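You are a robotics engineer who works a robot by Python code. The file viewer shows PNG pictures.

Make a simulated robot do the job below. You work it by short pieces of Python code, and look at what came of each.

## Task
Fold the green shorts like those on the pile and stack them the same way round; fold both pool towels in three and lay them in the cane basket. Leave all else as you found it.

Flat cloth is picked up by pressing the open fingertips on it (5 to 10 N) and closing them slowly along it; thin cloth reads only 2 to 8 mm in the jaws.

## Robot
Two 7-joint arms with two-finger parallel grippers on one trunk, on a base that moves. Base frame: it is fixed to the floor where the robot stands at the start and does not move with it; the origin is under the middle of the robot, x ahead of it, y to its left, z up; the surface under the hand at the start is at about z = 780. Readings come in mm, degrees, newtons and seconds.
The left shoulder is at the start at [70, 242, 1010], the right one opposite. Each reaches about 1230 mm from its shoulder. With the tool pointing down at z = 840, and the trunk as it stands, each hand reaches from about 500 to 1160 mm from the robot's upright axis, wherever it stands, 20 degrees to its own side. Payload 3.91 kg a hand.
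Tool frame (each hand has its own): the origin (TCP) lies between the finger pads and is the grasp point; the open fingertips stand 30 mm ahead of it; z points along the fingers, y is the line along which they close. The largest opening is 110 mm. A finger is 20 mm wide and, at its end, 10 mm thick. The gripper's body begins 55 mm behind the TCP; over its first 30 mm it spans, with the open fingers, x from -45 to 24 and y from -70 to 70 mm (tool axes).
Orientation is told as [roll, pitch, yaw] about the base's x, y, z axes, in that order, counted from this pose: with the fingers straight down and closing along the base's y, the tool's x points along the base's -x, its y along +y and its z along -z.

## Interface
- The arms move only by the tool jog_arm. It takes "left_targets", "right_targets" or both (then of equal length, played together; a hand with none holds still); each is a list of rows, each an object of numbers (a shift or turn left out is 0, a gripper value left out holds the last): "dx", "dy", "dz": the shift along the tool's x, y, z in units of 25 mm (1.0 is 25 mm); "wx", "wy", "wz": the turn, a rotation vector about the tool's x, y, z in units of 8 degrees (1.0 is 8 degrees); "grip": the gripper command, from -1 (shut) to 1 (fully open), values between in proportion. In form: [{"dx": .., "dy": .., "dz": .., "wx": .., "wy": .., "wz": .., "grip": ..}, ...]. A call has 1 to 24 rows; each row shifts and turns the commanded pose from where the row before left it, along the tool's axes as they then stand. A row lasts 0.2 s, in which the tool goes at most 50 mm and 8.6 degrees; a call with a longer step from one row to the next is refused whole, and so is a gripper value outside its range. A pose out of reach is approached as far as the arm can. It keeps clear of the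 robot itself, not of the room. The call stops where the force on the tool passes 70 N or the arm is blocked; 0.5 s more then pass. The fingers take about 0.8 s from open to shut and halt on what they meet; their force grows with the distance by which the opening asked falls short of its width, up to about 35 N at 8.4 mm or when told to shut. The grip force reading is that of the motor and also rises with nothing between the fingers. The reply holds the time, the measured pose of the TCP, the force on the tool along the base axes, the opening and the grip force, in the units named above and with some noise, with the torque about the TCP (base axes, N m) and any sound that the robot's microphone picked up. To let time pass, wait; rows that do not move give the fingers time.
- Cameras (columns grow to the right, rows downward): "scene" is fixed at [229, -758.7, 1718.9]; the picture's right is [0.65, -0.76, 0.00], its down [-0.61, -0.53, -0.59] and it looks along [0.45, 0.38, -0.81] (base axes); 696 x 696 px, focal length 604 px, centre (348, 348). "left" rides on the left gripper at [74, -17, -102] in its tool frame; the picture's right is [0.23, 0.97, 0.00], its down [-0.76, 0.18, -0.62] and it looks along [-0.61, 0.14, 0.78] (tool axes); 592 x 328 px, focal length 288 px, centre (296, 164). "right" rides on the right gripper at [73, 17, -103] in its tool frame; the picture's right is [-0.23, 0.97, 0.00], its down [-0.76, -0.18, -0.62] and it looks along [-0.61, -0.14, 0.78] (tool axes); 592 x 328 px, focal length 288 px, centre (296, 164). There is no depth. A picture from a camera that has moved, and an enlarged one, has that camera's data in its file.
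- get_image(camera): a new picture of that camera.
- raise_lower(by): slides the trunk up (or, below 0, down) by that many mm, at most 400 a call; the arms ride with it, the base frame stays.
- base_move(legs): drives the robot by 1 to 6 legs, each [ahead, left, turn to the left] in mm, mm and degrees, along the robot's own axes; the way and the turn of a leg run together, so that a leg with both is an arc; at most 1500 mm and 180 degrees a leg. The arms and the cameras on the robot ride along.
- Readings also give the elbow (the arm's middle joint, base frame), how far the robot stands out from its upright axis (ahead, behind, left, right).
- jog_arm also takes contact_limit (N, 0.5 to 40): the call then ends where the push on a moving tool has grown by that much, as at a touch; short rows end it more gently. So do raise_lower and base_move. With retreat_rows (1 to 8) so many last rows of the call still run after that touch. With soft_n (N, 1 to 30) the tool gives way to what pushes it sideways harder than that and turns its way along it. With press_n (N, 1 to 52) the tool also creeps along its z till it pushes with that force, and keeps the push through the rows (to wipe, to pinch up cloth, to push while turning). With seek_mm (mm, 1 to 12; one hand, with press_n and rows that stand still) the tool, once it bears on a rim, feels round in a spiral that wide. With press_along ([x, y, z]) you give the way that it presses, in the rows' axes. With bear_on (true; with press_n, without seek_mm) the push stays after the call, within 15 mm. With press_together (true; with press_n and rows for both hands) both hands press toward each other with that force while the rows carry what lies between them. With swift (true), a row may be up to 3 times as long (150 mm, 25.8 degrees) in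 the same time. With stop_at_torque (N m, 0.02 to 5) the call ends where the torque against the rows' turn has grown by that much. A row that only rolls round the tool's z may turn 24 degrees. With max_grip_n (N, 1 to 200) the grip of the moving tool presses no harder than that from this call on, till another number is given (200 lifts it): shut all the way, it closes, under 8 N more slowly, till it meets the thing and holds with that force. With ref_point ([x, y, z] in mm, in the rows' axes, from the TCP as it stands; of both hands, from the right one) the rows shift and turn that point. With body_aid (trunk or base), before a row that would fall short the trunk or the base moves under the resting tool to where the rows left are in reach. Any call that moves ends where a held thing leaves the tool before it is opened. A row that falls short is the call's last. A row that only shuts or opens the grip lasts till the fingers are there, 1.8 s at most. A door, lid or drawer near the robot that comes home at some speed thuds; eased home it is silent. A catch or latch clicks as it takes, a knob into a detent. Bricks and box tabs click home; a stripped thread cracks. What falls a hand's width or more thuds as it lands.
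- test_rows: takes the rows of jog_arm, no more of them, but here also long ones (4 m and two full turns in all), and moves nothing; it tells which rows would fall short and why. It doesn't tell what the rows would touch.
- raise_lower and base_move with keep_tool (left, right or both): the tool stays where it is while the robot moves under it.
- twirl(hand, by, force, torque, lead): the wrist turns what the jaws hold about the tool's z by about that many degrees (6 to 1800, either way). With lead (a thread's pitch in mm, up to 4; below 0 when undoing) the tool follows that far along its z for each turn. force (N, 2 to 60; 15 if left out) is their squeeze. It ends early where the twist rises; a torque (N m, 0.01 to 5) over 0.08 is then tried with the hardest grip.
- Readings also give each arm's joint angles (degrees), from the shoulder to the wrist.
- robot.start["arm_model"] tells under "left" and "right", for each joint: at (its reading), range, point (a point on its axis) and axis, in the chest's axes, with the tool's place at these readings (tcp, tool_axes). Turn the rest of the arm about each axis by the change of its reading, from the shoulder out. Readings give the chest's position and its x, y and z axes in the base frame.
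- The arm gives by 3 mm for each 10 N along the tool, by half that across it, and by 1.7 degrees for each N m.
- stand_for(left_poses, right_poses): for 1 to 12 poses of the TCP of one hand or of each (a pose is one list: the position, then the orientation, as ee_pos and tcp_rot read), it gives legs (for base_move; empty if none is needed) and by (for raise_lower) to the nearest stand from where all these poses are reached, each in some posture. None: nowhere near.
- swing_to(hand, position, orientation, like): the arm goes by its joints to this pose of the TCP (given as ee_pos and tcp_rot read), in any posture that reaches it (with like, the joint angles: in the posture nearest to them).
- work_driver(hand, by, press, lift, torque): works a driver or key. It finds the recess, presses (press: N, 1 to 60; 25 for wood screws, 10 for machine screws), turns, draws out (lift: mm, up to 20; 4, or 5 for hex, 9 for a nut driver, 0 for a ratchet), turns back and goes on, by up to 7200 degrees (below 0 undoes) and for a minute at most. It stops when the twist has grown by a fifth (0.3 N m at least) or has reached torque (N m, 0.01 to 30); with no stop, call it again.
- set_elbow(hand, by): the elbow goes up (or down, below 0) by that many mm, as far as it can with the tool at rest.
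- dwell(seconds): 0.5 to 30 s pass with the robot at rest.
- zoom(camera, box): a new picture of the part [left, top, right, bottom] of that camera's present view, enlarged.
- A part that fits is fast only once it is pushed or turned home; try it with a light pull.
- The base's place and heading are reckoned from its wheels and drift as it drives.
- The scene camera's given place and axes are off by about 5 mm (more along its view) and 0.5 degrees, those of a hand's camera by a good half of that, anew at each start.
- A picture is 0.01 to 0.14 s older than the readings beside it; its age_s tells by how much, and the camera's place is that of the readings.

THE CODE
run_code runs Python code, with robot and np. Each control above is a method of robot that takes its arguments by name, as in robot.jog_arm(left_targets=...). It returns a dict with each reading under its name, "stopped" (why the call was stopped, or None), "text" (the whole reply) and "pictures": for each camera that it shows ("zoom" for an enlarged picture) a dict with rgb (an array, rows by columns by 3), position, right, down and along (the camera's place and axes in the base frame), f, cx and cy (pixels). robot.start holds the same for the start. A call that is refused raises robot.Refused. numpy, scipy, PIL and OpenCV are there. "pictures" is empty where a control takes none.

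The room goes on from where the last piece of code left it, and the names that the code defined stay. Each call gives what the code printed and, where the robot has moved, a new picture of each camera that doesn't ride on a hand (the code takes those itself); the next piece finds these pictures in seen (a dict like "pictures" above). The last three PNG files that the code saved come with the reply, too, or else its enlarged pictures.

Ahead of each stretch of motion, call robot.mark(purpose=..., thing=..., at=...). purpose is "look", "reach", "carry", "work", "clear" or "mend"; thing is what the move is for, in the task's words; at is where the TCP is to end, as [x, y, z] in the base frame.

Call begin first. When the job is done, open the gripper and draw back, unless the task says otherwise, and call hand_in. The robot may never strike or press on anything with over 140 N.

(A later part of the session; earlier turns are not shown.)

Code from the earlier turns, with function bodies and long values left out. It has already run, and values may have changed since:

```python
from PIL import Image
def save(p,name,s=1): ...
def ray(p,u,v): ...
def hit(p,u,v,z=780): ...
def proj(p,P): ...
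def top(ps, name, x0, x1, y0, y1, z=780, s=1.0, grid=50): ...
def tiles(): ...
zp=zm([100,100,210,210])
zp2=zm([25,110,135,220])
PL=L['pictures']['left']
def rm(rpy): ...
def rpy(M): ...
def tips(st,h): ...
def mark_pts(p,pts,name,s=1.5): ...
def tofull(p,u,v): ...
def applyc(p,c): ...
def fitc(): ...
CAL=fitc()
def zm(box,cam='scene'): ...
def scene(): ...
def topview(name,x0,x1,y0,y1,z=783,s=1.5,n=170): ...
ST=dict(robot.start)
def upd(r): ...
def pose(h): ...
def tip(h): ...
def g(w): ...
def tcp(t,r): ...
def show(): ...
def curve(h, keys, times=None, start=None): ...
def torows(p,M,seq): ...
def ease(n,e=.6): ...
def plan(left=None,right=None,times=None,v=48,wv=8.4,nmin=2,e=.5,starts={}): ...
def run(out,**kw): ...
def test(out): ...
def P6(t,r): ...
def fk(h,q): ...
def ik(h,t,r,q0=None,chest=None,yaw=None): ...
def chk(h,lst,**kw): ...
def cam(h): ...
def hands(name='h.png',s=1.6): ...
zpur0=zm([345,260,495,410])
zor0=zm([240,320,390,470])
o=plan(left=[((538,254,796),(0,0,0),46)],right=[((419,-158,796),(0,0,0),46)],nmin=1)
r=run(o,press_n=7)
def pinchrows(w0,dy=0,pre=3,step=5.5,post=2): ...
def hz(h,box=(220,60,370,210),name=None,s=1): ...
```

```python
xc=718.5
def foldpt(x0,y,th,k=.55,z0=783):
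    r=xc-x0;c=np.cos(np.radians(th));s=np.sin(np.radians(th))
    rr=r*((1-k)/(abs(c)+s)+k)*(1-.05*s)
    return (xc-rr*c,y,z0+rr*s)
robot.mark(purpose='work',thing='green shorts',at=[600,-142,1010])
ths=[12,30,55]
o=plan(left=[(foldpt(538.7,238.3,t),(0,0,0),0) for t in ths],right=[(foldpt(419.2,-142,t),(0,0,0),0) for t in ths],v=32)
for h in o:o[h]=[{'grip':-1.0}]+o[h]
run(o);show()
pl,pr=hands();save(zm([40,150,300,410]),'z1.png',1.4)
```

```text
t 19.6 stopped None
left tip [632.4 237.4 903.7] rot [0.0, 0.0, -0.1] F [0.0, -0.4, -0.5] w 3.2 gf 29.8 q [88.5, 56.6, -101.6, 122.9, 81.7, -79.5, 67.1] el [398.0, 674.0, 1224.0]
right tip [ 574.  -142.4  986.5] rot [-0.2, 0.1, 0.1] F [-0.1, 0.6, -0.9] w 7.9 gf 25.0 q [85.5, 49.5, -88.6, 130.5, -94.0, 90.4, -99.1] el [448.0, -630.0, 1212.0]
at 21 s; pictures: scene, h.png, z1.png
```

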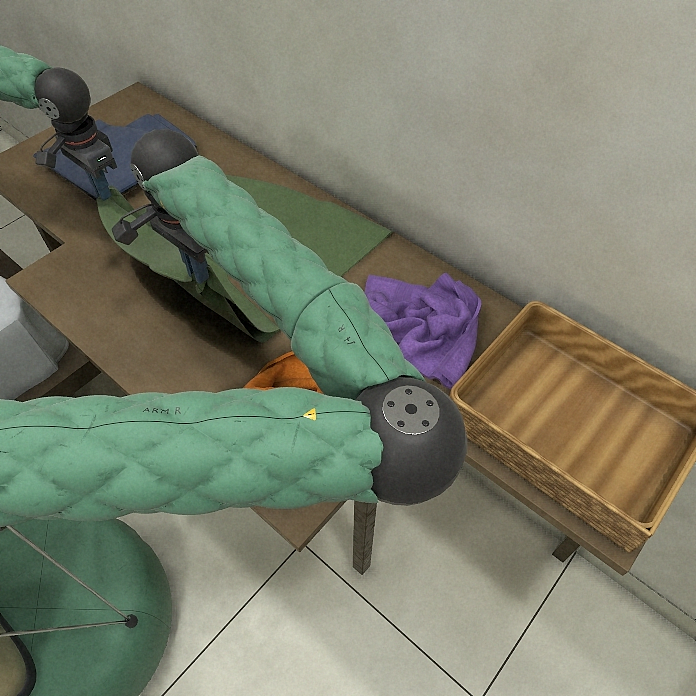

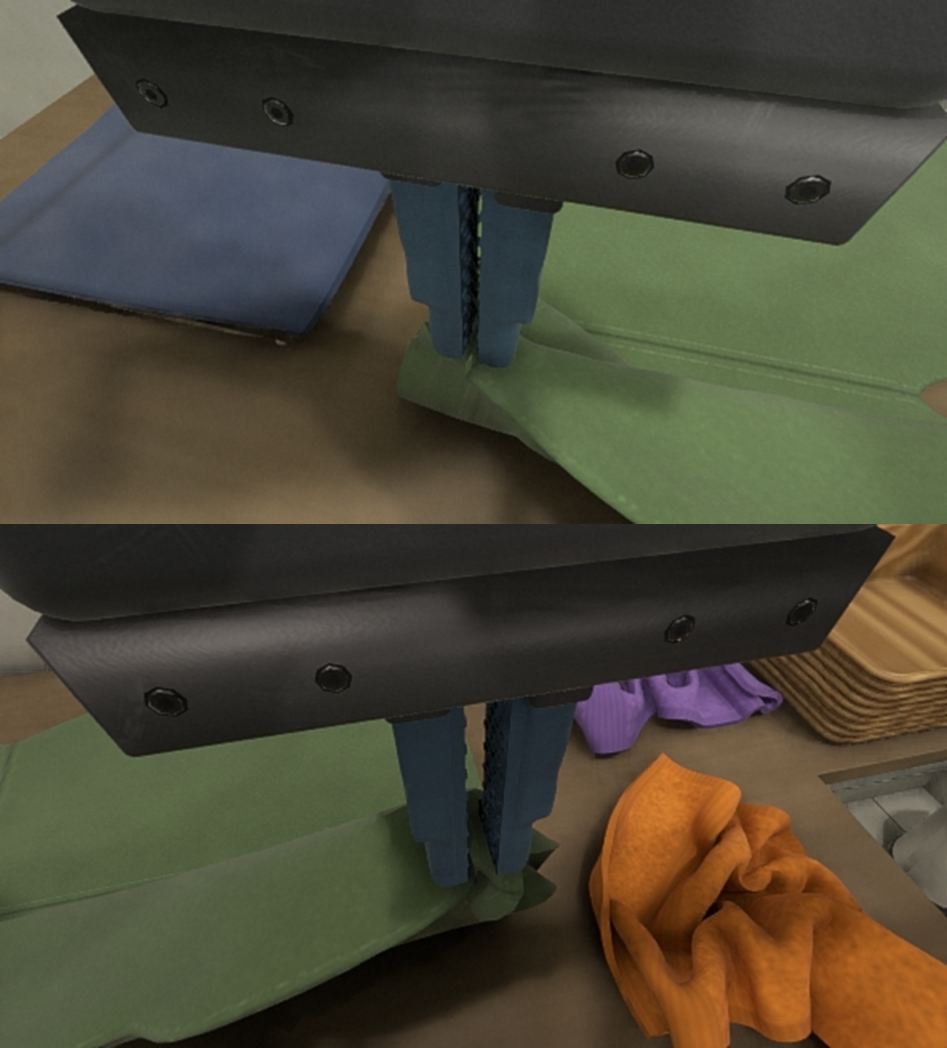

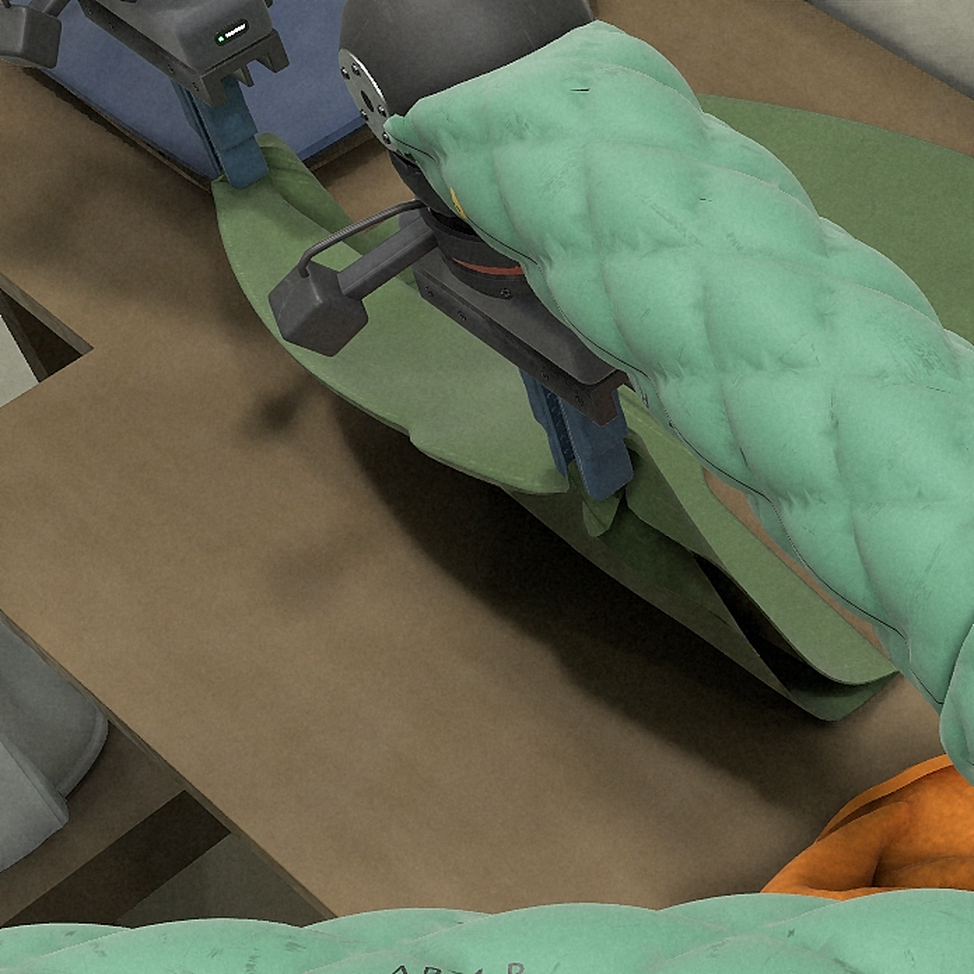

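```python
robot.mark(purpose='work',thing='green shorts',at=[985,-142,850])
ths=[72,90,110,130,150,170]
kl=[(foldpt(543,238,t,k=.6,z0=788),(0,25*(t-55)/115,0)) for t in ths]
kr=[(foldpt(424,-142,t,k=.6,z0=786),(0,-8*(t-55)/115,0)) for t in ths]
print([np.round(k[0]) for k in kl],[np.round(k[0]) for k in kr])
o=plan(left=kl,right=kr,times=[t-55 for t in ths],v=36);test(o)
run(o);show()
pl,pr=hands();save(zm([130,110,420,400]),'z1.png',1.4)
```

```text
[array([671., 238., 934.]), array([718., 238., 955.]), array([771., 238., 931.]), array([814., 238., 902.]), array([851., 238., 864.]), array([880., 238., 817.])] [array([ 639., -142., 1031.]), array([ 718., -142., 1066.]), array([ 806., -142., 1027.]), array([ 879., -142.,  978.]), array([ 941., -142.,  914.]), array([ 990., -142.,  834.])]
21 rows: every row is in reach
t 25.8 stopped None
left tip [879.6 238.3 815.5] rot [-0.2, 25.1, -0.2] F [0.4, -0.8, -0.3] w 3.2 gf 29.6 q [81.9, 30.6, -100.5, 65.4, 103.6, -94.0, 33.8] el [548.0, 486.0, 1166.0]
right tip [ 990.4 -142.4  834.9] rot [0.3, -8.1, -0.4] F [-0.8, 1.0, -0.2] w 7.9 gf 24.8 q [79.0, 26.7, -90.8, 69.0, -103.2, 74.6, -135.4] el [561.0, -452.0, 1146.0]
at 26 s; pictures: scene, h.png, z1.png
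```

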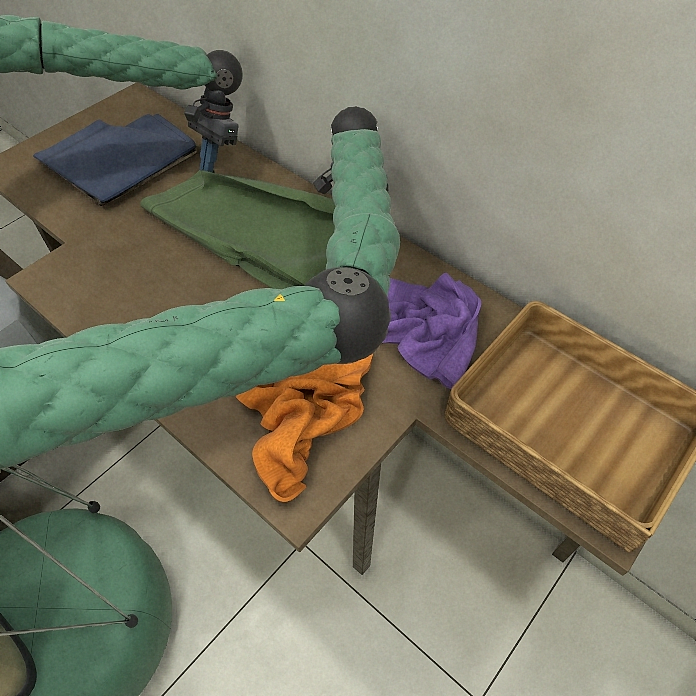

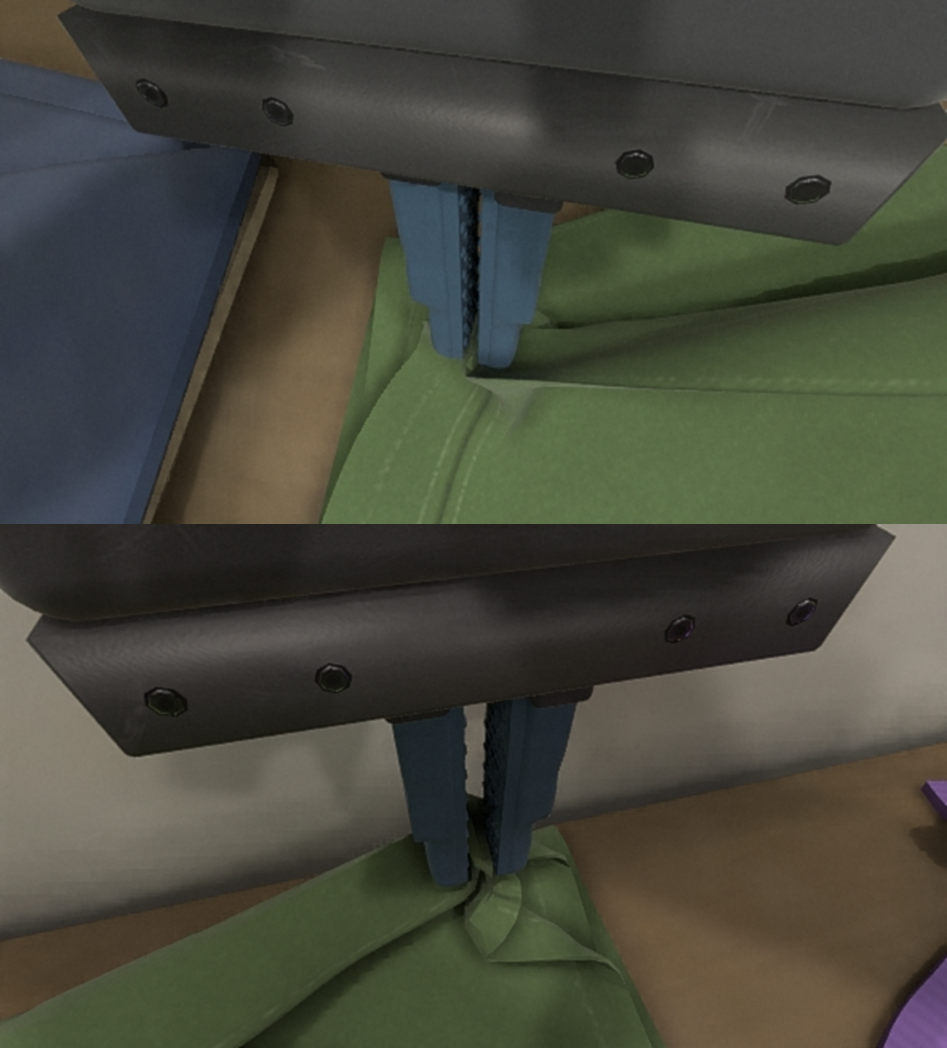

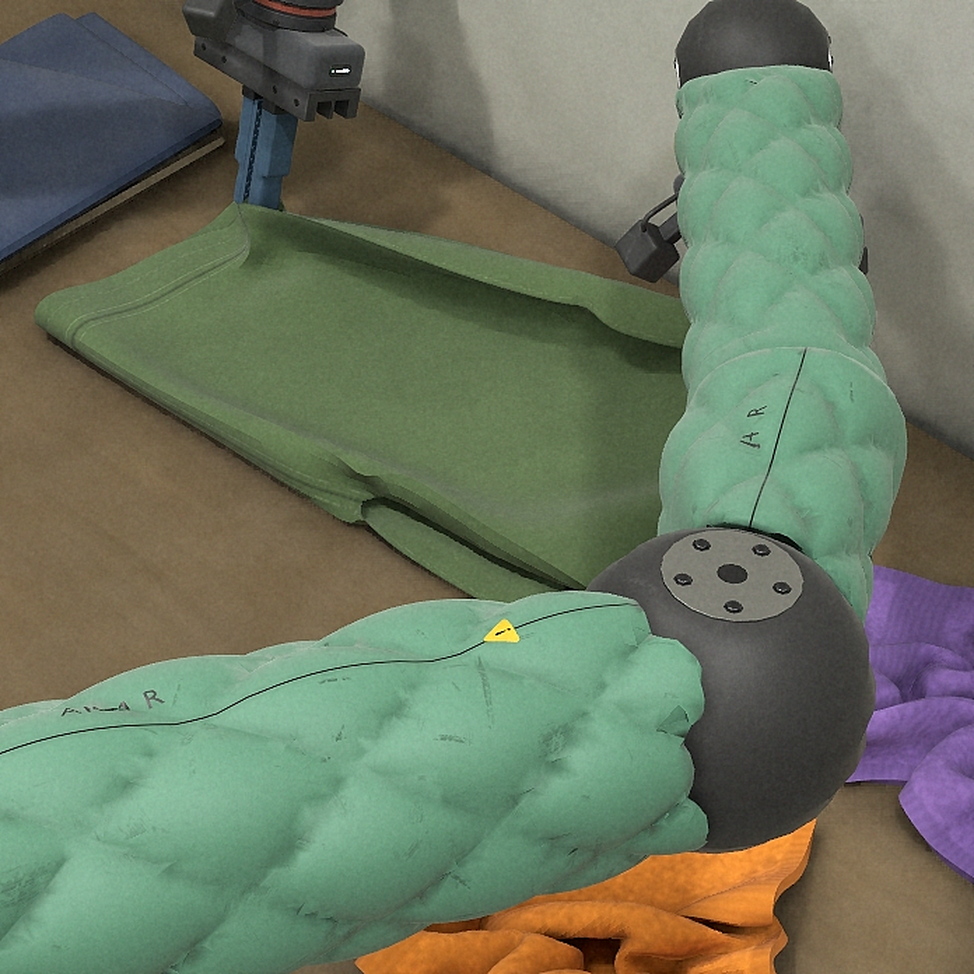

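```python
_=topview('top.png',650,1060,-230,360,z=790,s=2)
save(zm([200,210,310,320]),'z1.png',1.4)
top([pr],'tr.png',820,1060,-260,40,z=790,s=3,grid=20)
```

```text
at 26 s; pictures: top.png, z1.png, tr.png
```

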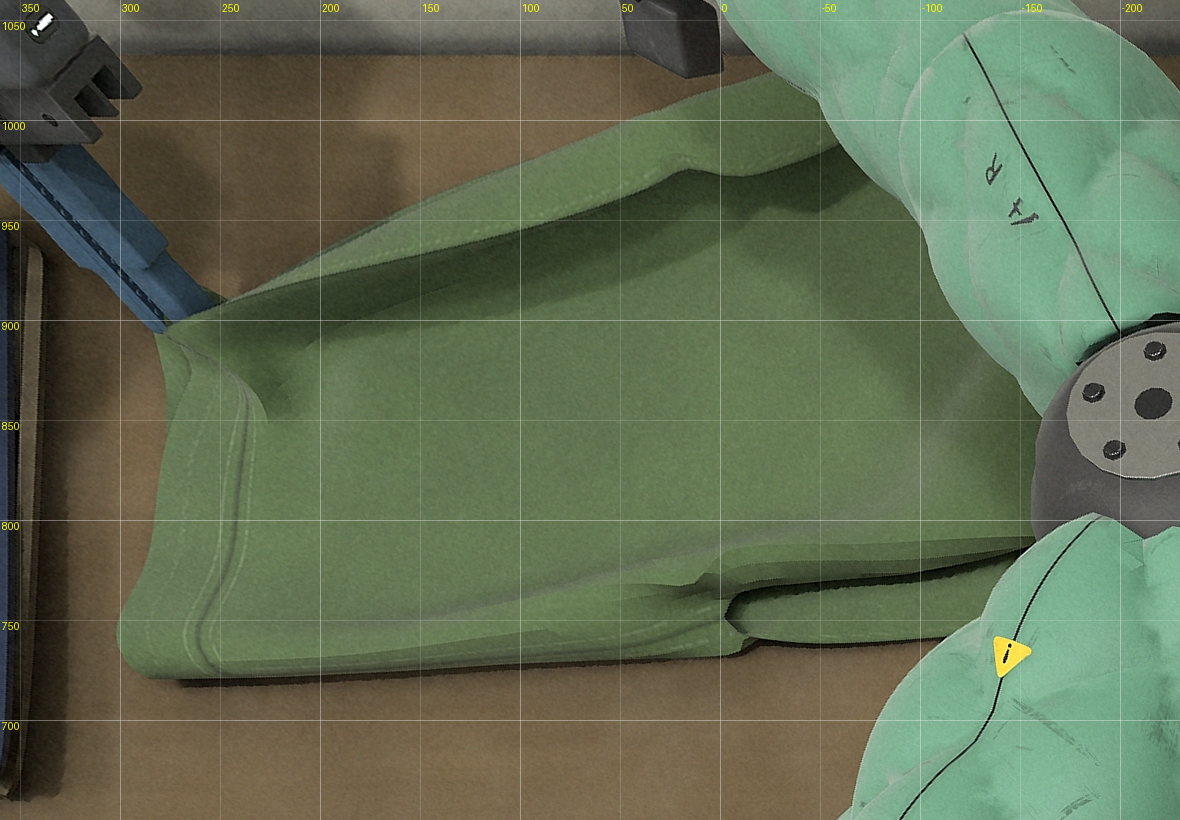

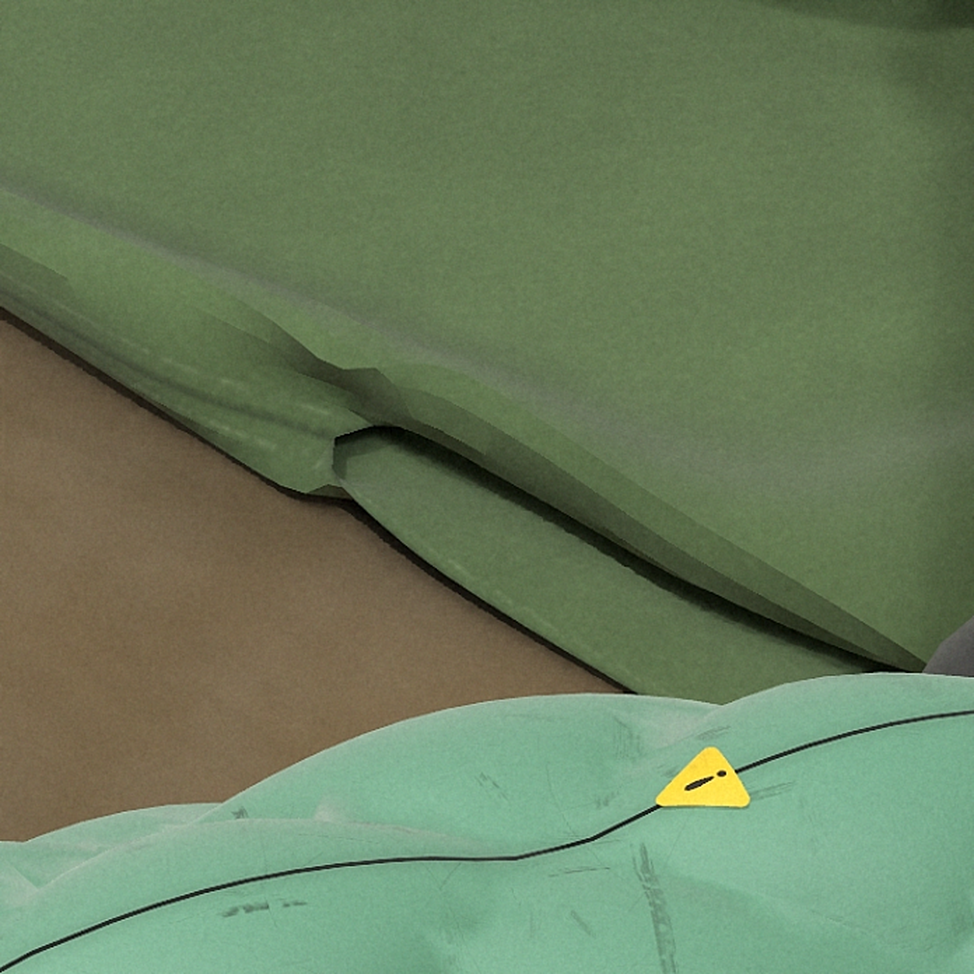

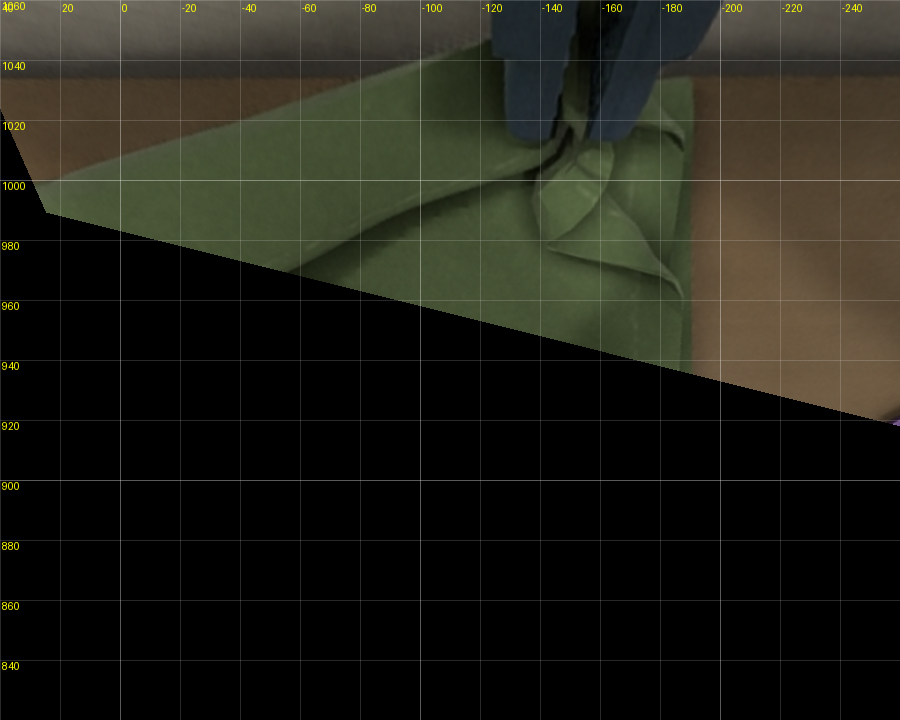

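```python
robot.mark(purpose='work',thing='green shorts',at=[988,-144,850])
o=plan(left=[((886,241,808),(0,25,0))],right=[((988,-145,818),(0,-8,0))],nmin=2)
for h in o:o[h]+=[{'grip':g(50)}]
run(o)
robot.mark(purpose='clear',thing='green shorts',at=[960,-145,920])
o=plan(left=[((893,243,835),(0,20,0)),((900,225,900),(0,0,0))],right=[((990,-148,850),(0,-9,0)),((960,-145,900),(0,-8,0))],times=[.45,1],v=30)
run(o);show()
pl,pr=hands();save(zm([130,110,420,400]),'z1.png',1.4)
```

```text
t 29.6 stopped None
left tip [900.1 224.9 899.8] rot [0.0, -0.1, -0.2] F [-0.1, -0.3, -0.7] w 49.7 gf 0.0 q [89.2, 38.2, -100.9, 83.8, 90.0, -78.1, 45.6] el [518.0, 548.0, 1230.0]
right tip [ 960.2 -144.7  899.9] rot [-0.1, -8.1, 0.2] F [-0.6, -0.3, -0.6] w 50.4 gf 0.0 q [82.4, 30.4, -90.1, 77.3, -102.1, 78.8, -132.0] el [551.0, -484.0, 1179.0]
at 30 s; pictures: scene, h.png, z1.png
```

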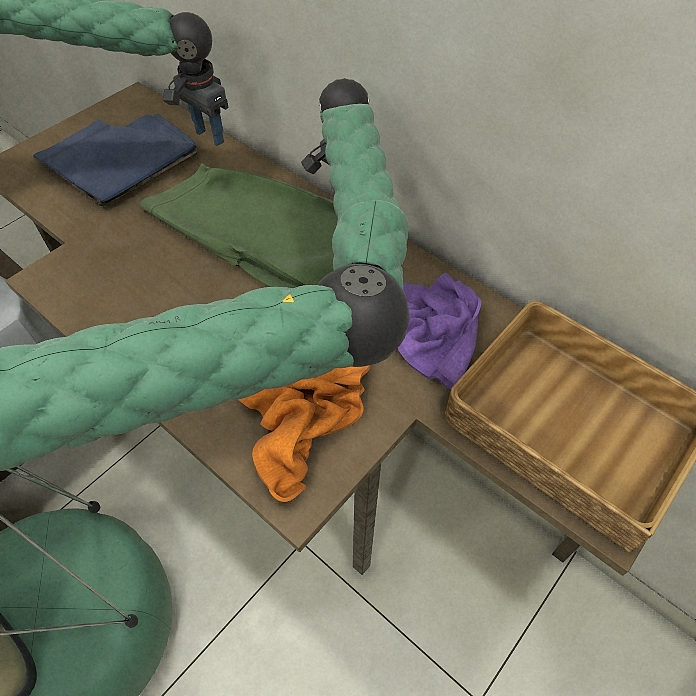

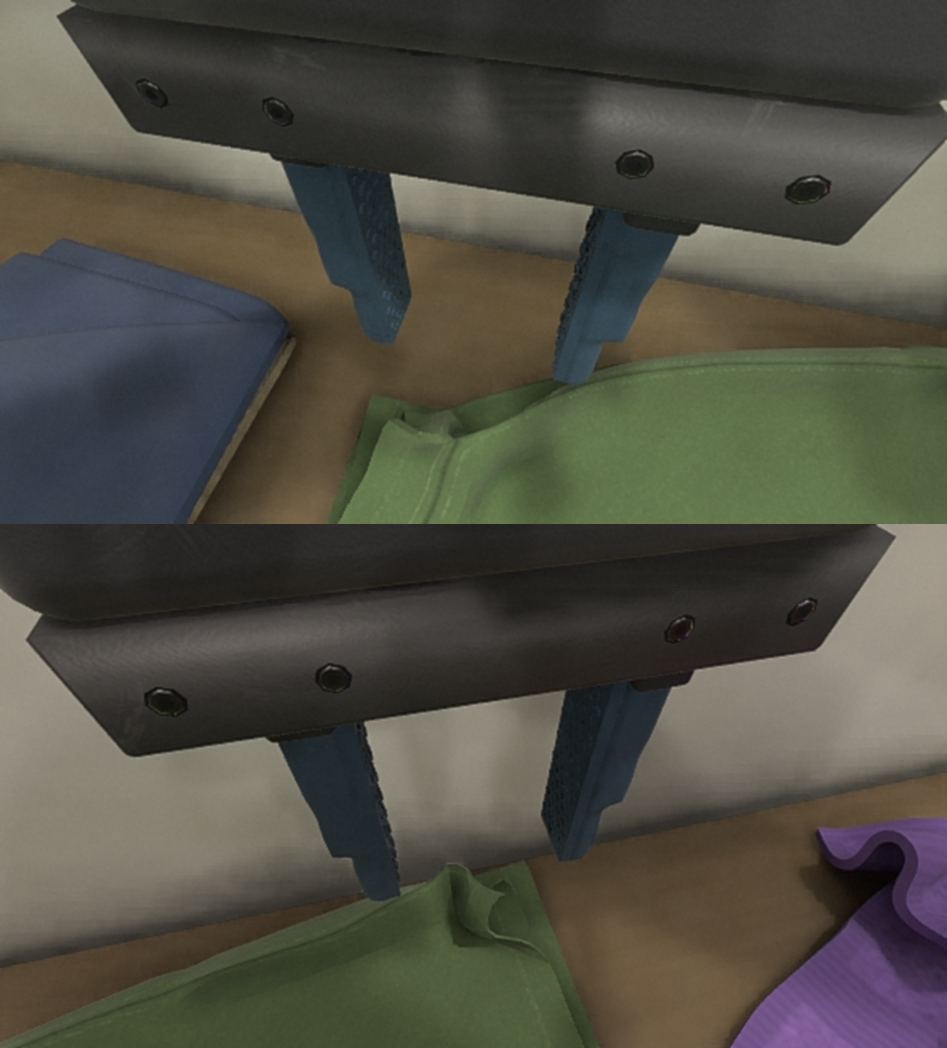

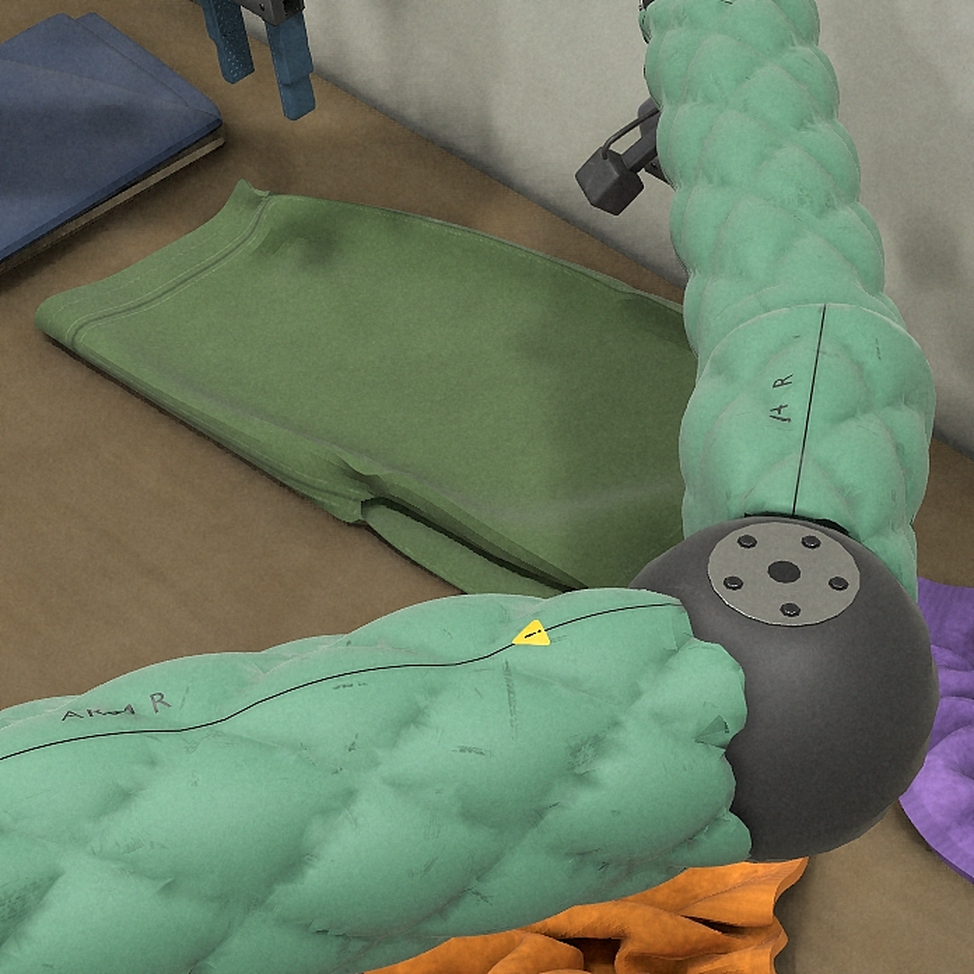

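```python
hz('right',(200,0,400,140),s=2);hz('left',(250,0,400,110),s=2)
top([pr],'tr.png',880,1060,-230,-20,z=788,s=4,grid=20)
```

```text
at 30 s; pictures: hz_right.png, hz_left.png, tr.png
```

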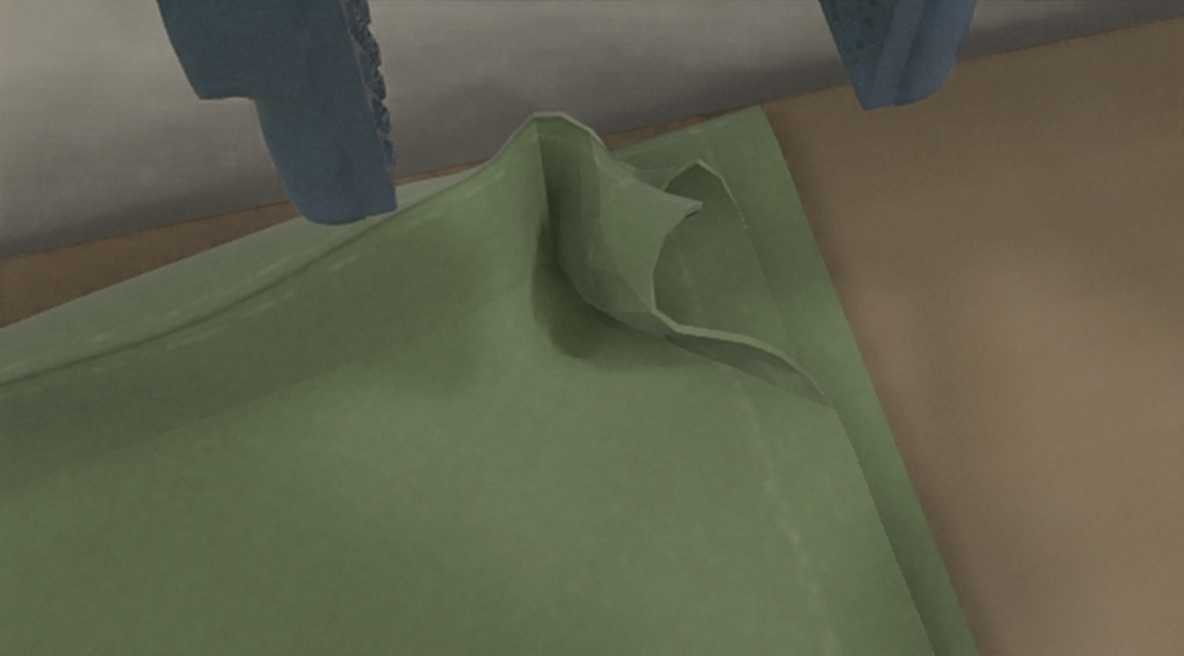

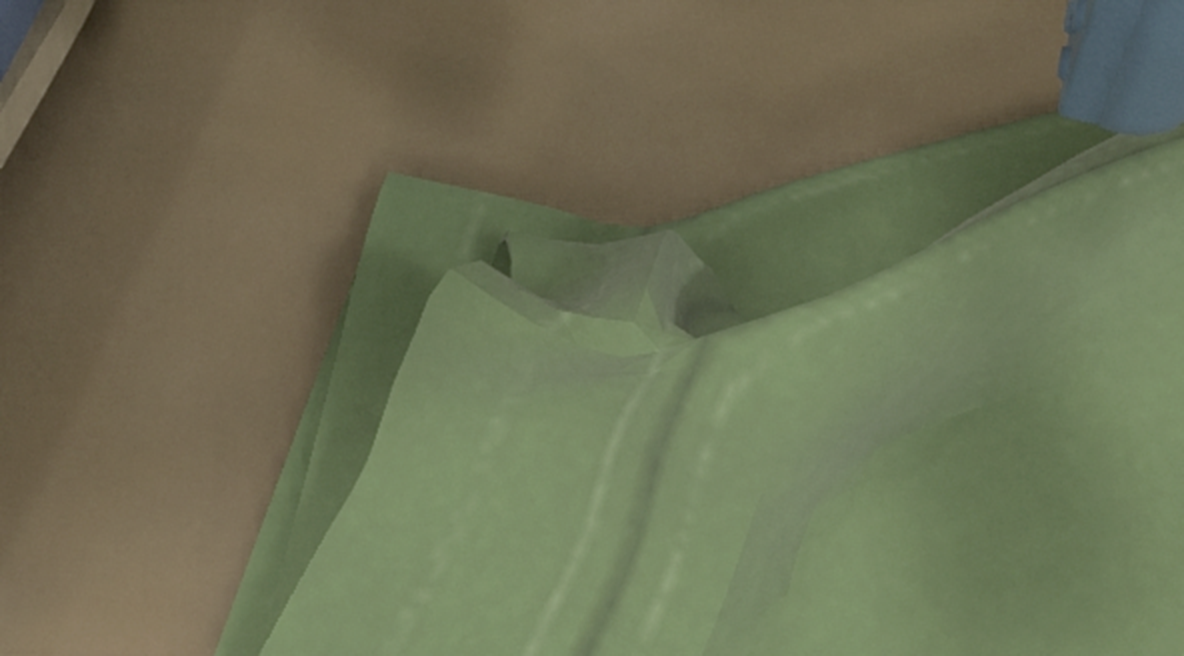

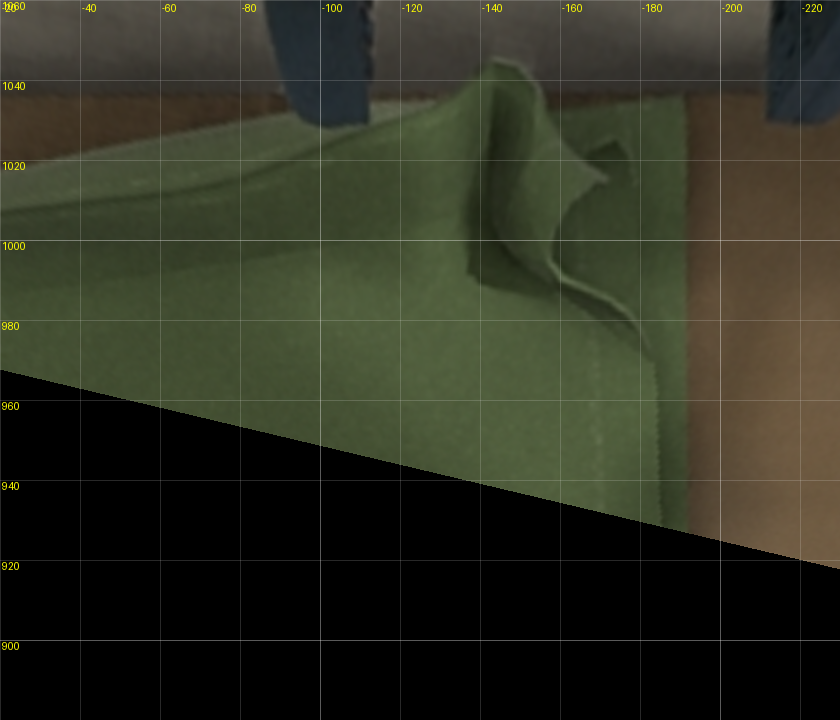

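```python
def tri(*obs):
    A=np.zeros((3,3));b=np.zeros(3);rs=[]
    for p,u,v in obs:
        o,d=ray(p,u,v);d=d/np.linalg.norm(d);Mx=np.eye(3)-np.outer(d,d);A+=Mx;b+=Mx@o;rs.append((Mx,o))
    P=np.linalg.solve(A,b);return P.round(1),[round(float(np.linalg.norm(Mx@(P-o))),1) for Mx,o in rs]
def hp(h,u,v,s=1.6): # from the turned two-hand picture
    return (592-u/s,328-(v-(524.8 if h=='right' else 0))/s)
zpc=applyc(zp,CAL);zp2c=applyc(zp2,CAL)
print('lower hem',tri((pl,*hp('left',62,239)),(zpc,550/1.5,130/1.5)))
print('upper hem',tri((pl,*hp('left',22,253)),(zpc,460/1.5,131/1.5)))
print('fold far',tri((pl,*hp('left',288,321)),(zpc,906/1.5,430/1.5)))
print('fold near',tri((PL,610/2,128/2),(zp2c,722/1.5,866/1.5)))
print('waist near',tri((PL,1088/2,226/2),(zp2c,80/1.5,430/1.5)))
print('waist far',hit(zp2c,705/1.5,92/1.5,815))
for b in([40,40,22],[60,60,20],[80,80,15],[30,30,25]):
    c,s=np.cos(np.radians(b[2])),np.sin(np.radians(b[2]));ch=[b[0]+8*c,b[1]+8*s,1240];print(b)
    chk('right',[((750,25,783),(0,0,0)),((685,610,1080),(0,0,0)),((685,345,830),(0,0,0))],chest=ch,yaw=b[2])
    chk('left',[((985,25,783),(0,-15,0)),((920,610,1080),(0,-15,0)),((920,345,830),(0,-15,0))],chest=ch,yaw=b[2])
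save(zm([0,150,120,400]),'z1.png',1.2)
```

```text
lower hem (array([966.5, 526.3, 798.1]), [0.7, 0.7])
upper hem (array([952. , 547.6, 795.2]), [1.3, 1.3])
fold far (array([935.7, 340.3, 808.6]), [0.7, 0.7])
fold near (array([663. , 343.7, 809.3]), [0.0, 0.0])
waist near (array([655.3, 600.7, 809.9]), [0.5, 0.5])
waist far [840.32964766 594.57956014 815.        ]
[40, 40, 22]
right (750, 25, 783) (0, 0, 0) err 0.0 [  71.   57.  -95.  114. -108.   76.  -99.] elbow [ 643. -446. 1137.]
right (685, 610, 1080) (0, 0, 0) err 0.0 [ 90.  -4. -84.  66. -92.  96. -88.] elbow [ 665.  112. 1252.]
right (685, 345, 830) (0, 0, 0) err 0.0 [  76.   24.  -94.  100. -104.   83.  -81.] elbow [ 723. -150. 1118.]
left (985, 25, 783) (0, -15, 0) err 0.0 [  78.  -15. -104.   47.   79.  -63.   46.] elbow [ 544.  316. 1132.]
left (920, 610, 1080) (0, -15, 0) err 0.0 [ 95.  31. -94.  67.  91. -76.  15.] elbow [ 370.  697. 1285.]
left (920, 345, 830) (0, -15, 0) err 0.0 [  82.   17. -100.   74.   76.  -64.   40.] elbow [ 451.  602. 1164.]
[60, 60, 20]
right (750, 25, 783) (0, 0, 0) err 0.0 [  71.   57.  -95.  116. -109.   76.  -98.] elbow [ 646. -447. 1135.]
right (685, 610, 1080) (0, 0, 0) err 0.0 [ 90.  -4. -84.  70. -92.  96. -86.] elbow [ 686.  112. 1250.]
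right (685, 345, 830) (0, 0, 0) err 0.0 [  76.   24.  -94.  103. -105.   84.  -80.] elbow [ 736. -149. 1116.]
left (985, 25, 783) (0, -15, 0) err 0.0 [  79.  -12. -105.   53.   77.  -64.   51.] elbow [ 573.  349. 1135.]
left (920, 610, 1080) (0, -15, 0) err 0.0 [ 95.  35. -94.  74.  90. -76.  19.] elbow [ 378.  734. 1286.]
left (920, 345, 830) (0, -15, 0) err 0.0 [  82.   20. -100.   80.   74.  -65.   44.] elbow [ 472.  633. 1165.]
[80, 80, 15]
right (750, 25, 783) (0, 0, 0) err 0.0 [  71.   53.  -95.  116. -109.   77.  -99.] elbow [ 639. -447. 1126.]
right (685, 610, 1080) (0, 0, 0) err 0.0 [ 90.  -8. -83.  72. -92.  96. -85.] elbow [ 691.  112. 1247.]
right (685, 345, 830) (0, 0, 0) err 0.0 [  75.   20.  -94.  104. -105.   84.  -80.] elbow [ 736. -150. 1109.]
left (985, 25, 783) (0, -15, 0) err 0.0 [  80.   -5. -104.   62.   74.  -65.   58.] elbow [ 614.  387. 1139.]
left (920, 610, 1080) (0, -15, 0) err 0.0 [ 96.  44. -95.  83.  88. -77.  24.] elbow [ 391.  777. 1285.]
left (920, 345, 830) (0, -15, 0) err 0.0 [  81.   28. -100.   87.   71.  -66.   50.] elbow [ 502.  669. 1165.]
[30, 30, 25]
right (750, 25, 783) (0, 0, 0) err 0.0 [  71.   60.  -95.  114. -107.   75.  -98.] elbow [ 647. -445. 1143.]
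right (685, 610, 1080) (0, 0, 0) err 0.0 [ 91.  -1. -85.  66. -91.  95. -88.] elbow [ 664.  112. 1254.]
right (685, 345, 830) (0, 0, 0) err 0.0 [  76.   27.  -93.  100. -104.   83.  -81.] elbow [ 724. -149. 1122.]
left (985, 25, 783) (0, -15, 0) err 0.0 [  77.  -20. -105.   40.   80.  -63.   40.] elbow [ 521.  284. 1127.]
left (920, 610, 1080) (0, -15, 0) err 0.0 [ 95.  25. -94.  61.  92. -76.  11.] elbow [ 366.  668. 1284.]
left (920, 345, 830) (0, -15, 0) err 0.0 [  82.   13. -100.   69.   78.  -64.   36.] elbow [ 436.  577. 1163.]
at 30 s; pictures: z1.png
```

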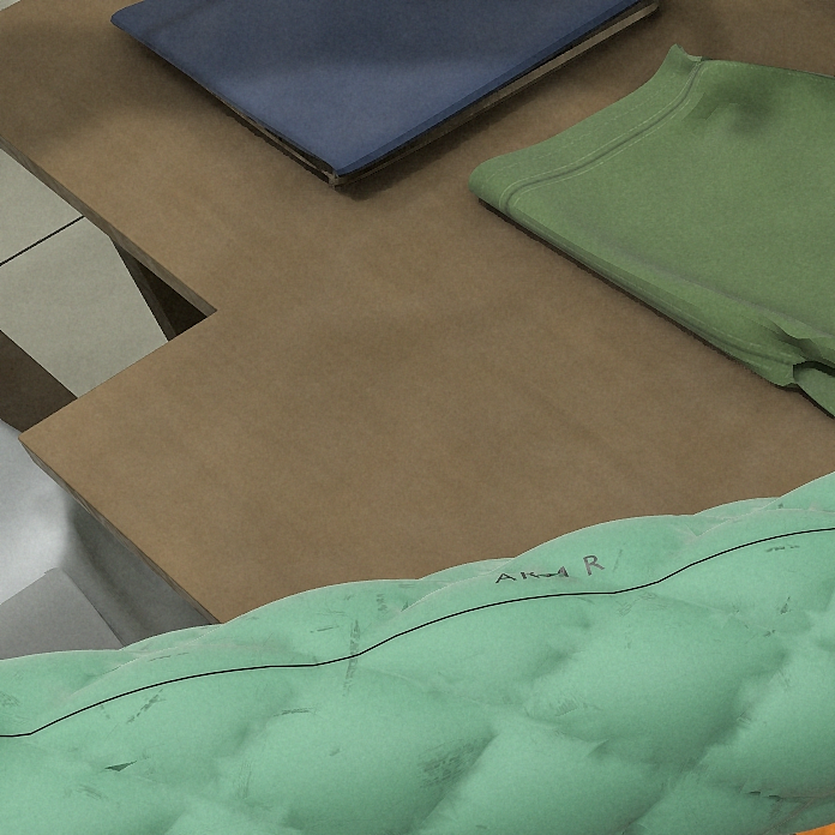

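```python
robot.mark(purpose='reach',thing='green shorts',at=[757,24,850])
r=upd(robot.base_move(legs=[[70,60,15]],keep_tool='both'));show();print(ST['robot x, y, heading'],ST['chest position'])
o=plan(left=[((965,70,870),(0,0,0),72),((977,24,822),(0,0,0),72)],right=[((780,-10,870),(0,0,0),72),((760,24,822),(0,0,0),72)],times=[.65,1],v=40)
test(o)
```

```text
t 32.7 stopped None
left tip [901.7 219.5 899.7] rot [0.3, 0.1, 0.0] F [-0.2, -0.1, -0.1] w 49.7 gf 0.1 q [88.9, 16.8, -100.4, 81.7, 89.9, -79.1, 50.4] el [548.0, 573.0, 1222.0]
right tip [ 959.  -150.7  899.1] rot [0.0, -7.9, -0.2] F [-0.2, 0.0, 0.1] w 50.4 gf 0.0 q [81.6, 61.6, -90.9, 98.7, -102.2, 77.3, -126.4] el [583.0, -518.0, 1196.0]
[61.9, 69.1, 14.6] [75.2, 68.8, 1238.6]
12 rows: every row is in reach
at 33 s; pictures: scene
```

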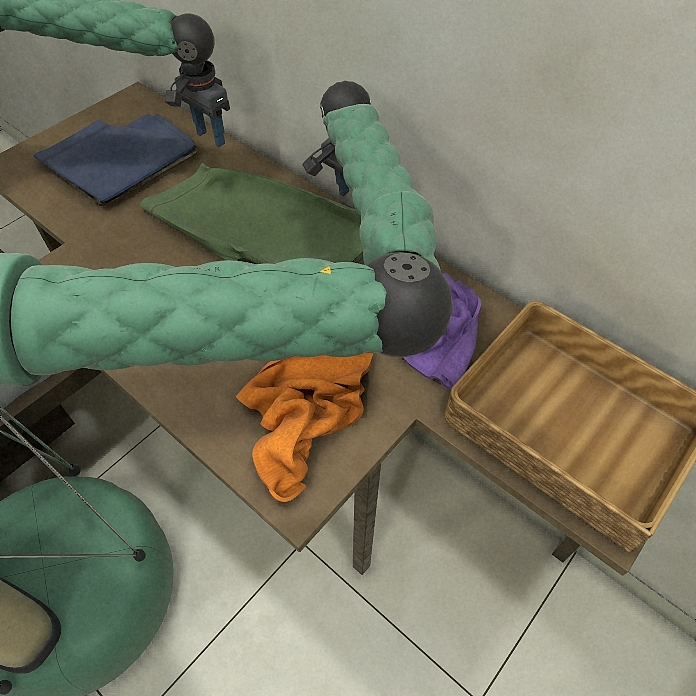

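```python
def tipcheck(h,name):
    T=tips(ST,h);uv=proj(scene(),T.mean(0));p=zm([uv[0]-30,uv[1]-35,uv[0]+30,uv[1]+25]);mark_pts(p,T,name,1);return p,T
ptc,Ttc=tipcheck('left','z1.png');print(proj(ptc,Ttc).round())
run(o);show()
pl,pr=hands()
top([pl,pr],'tl.png',680,1060,-150,200,z=790,s=2.5,grid=20)
```

```text
[[484. 438.]
 [404. 487.]
 [519. 460.]
 [440. 509.]
 [308. 333.]
 [229. 381.]
 [274. 312.]
 [194. 359.]]
t 36.1 stopped None
left tip [976.4  25.6 821.9] rot [0.0, 0.2, 0.0] F [-0.1, 0.1, -0.5] w 71.6 gf 0.1 q [82.0, -7.1, -100.5, 53.2, 88.9, -77.3, 46.5] el [603.0, 355.0, 1161.0]
right tip [760.2  25.  821.4] rot [0.0, 0.1, 0.0] F [0.0, 0.0, 0.1] w 72.4 gf 0.0 q [75.1, 52.1, -94.0, 115.9, -105.8, 80.0, -99.8] el [629.0, -450.0, 1146.0]
at 36 s; pictures: scene, z1.png, h.png, tl.png
```

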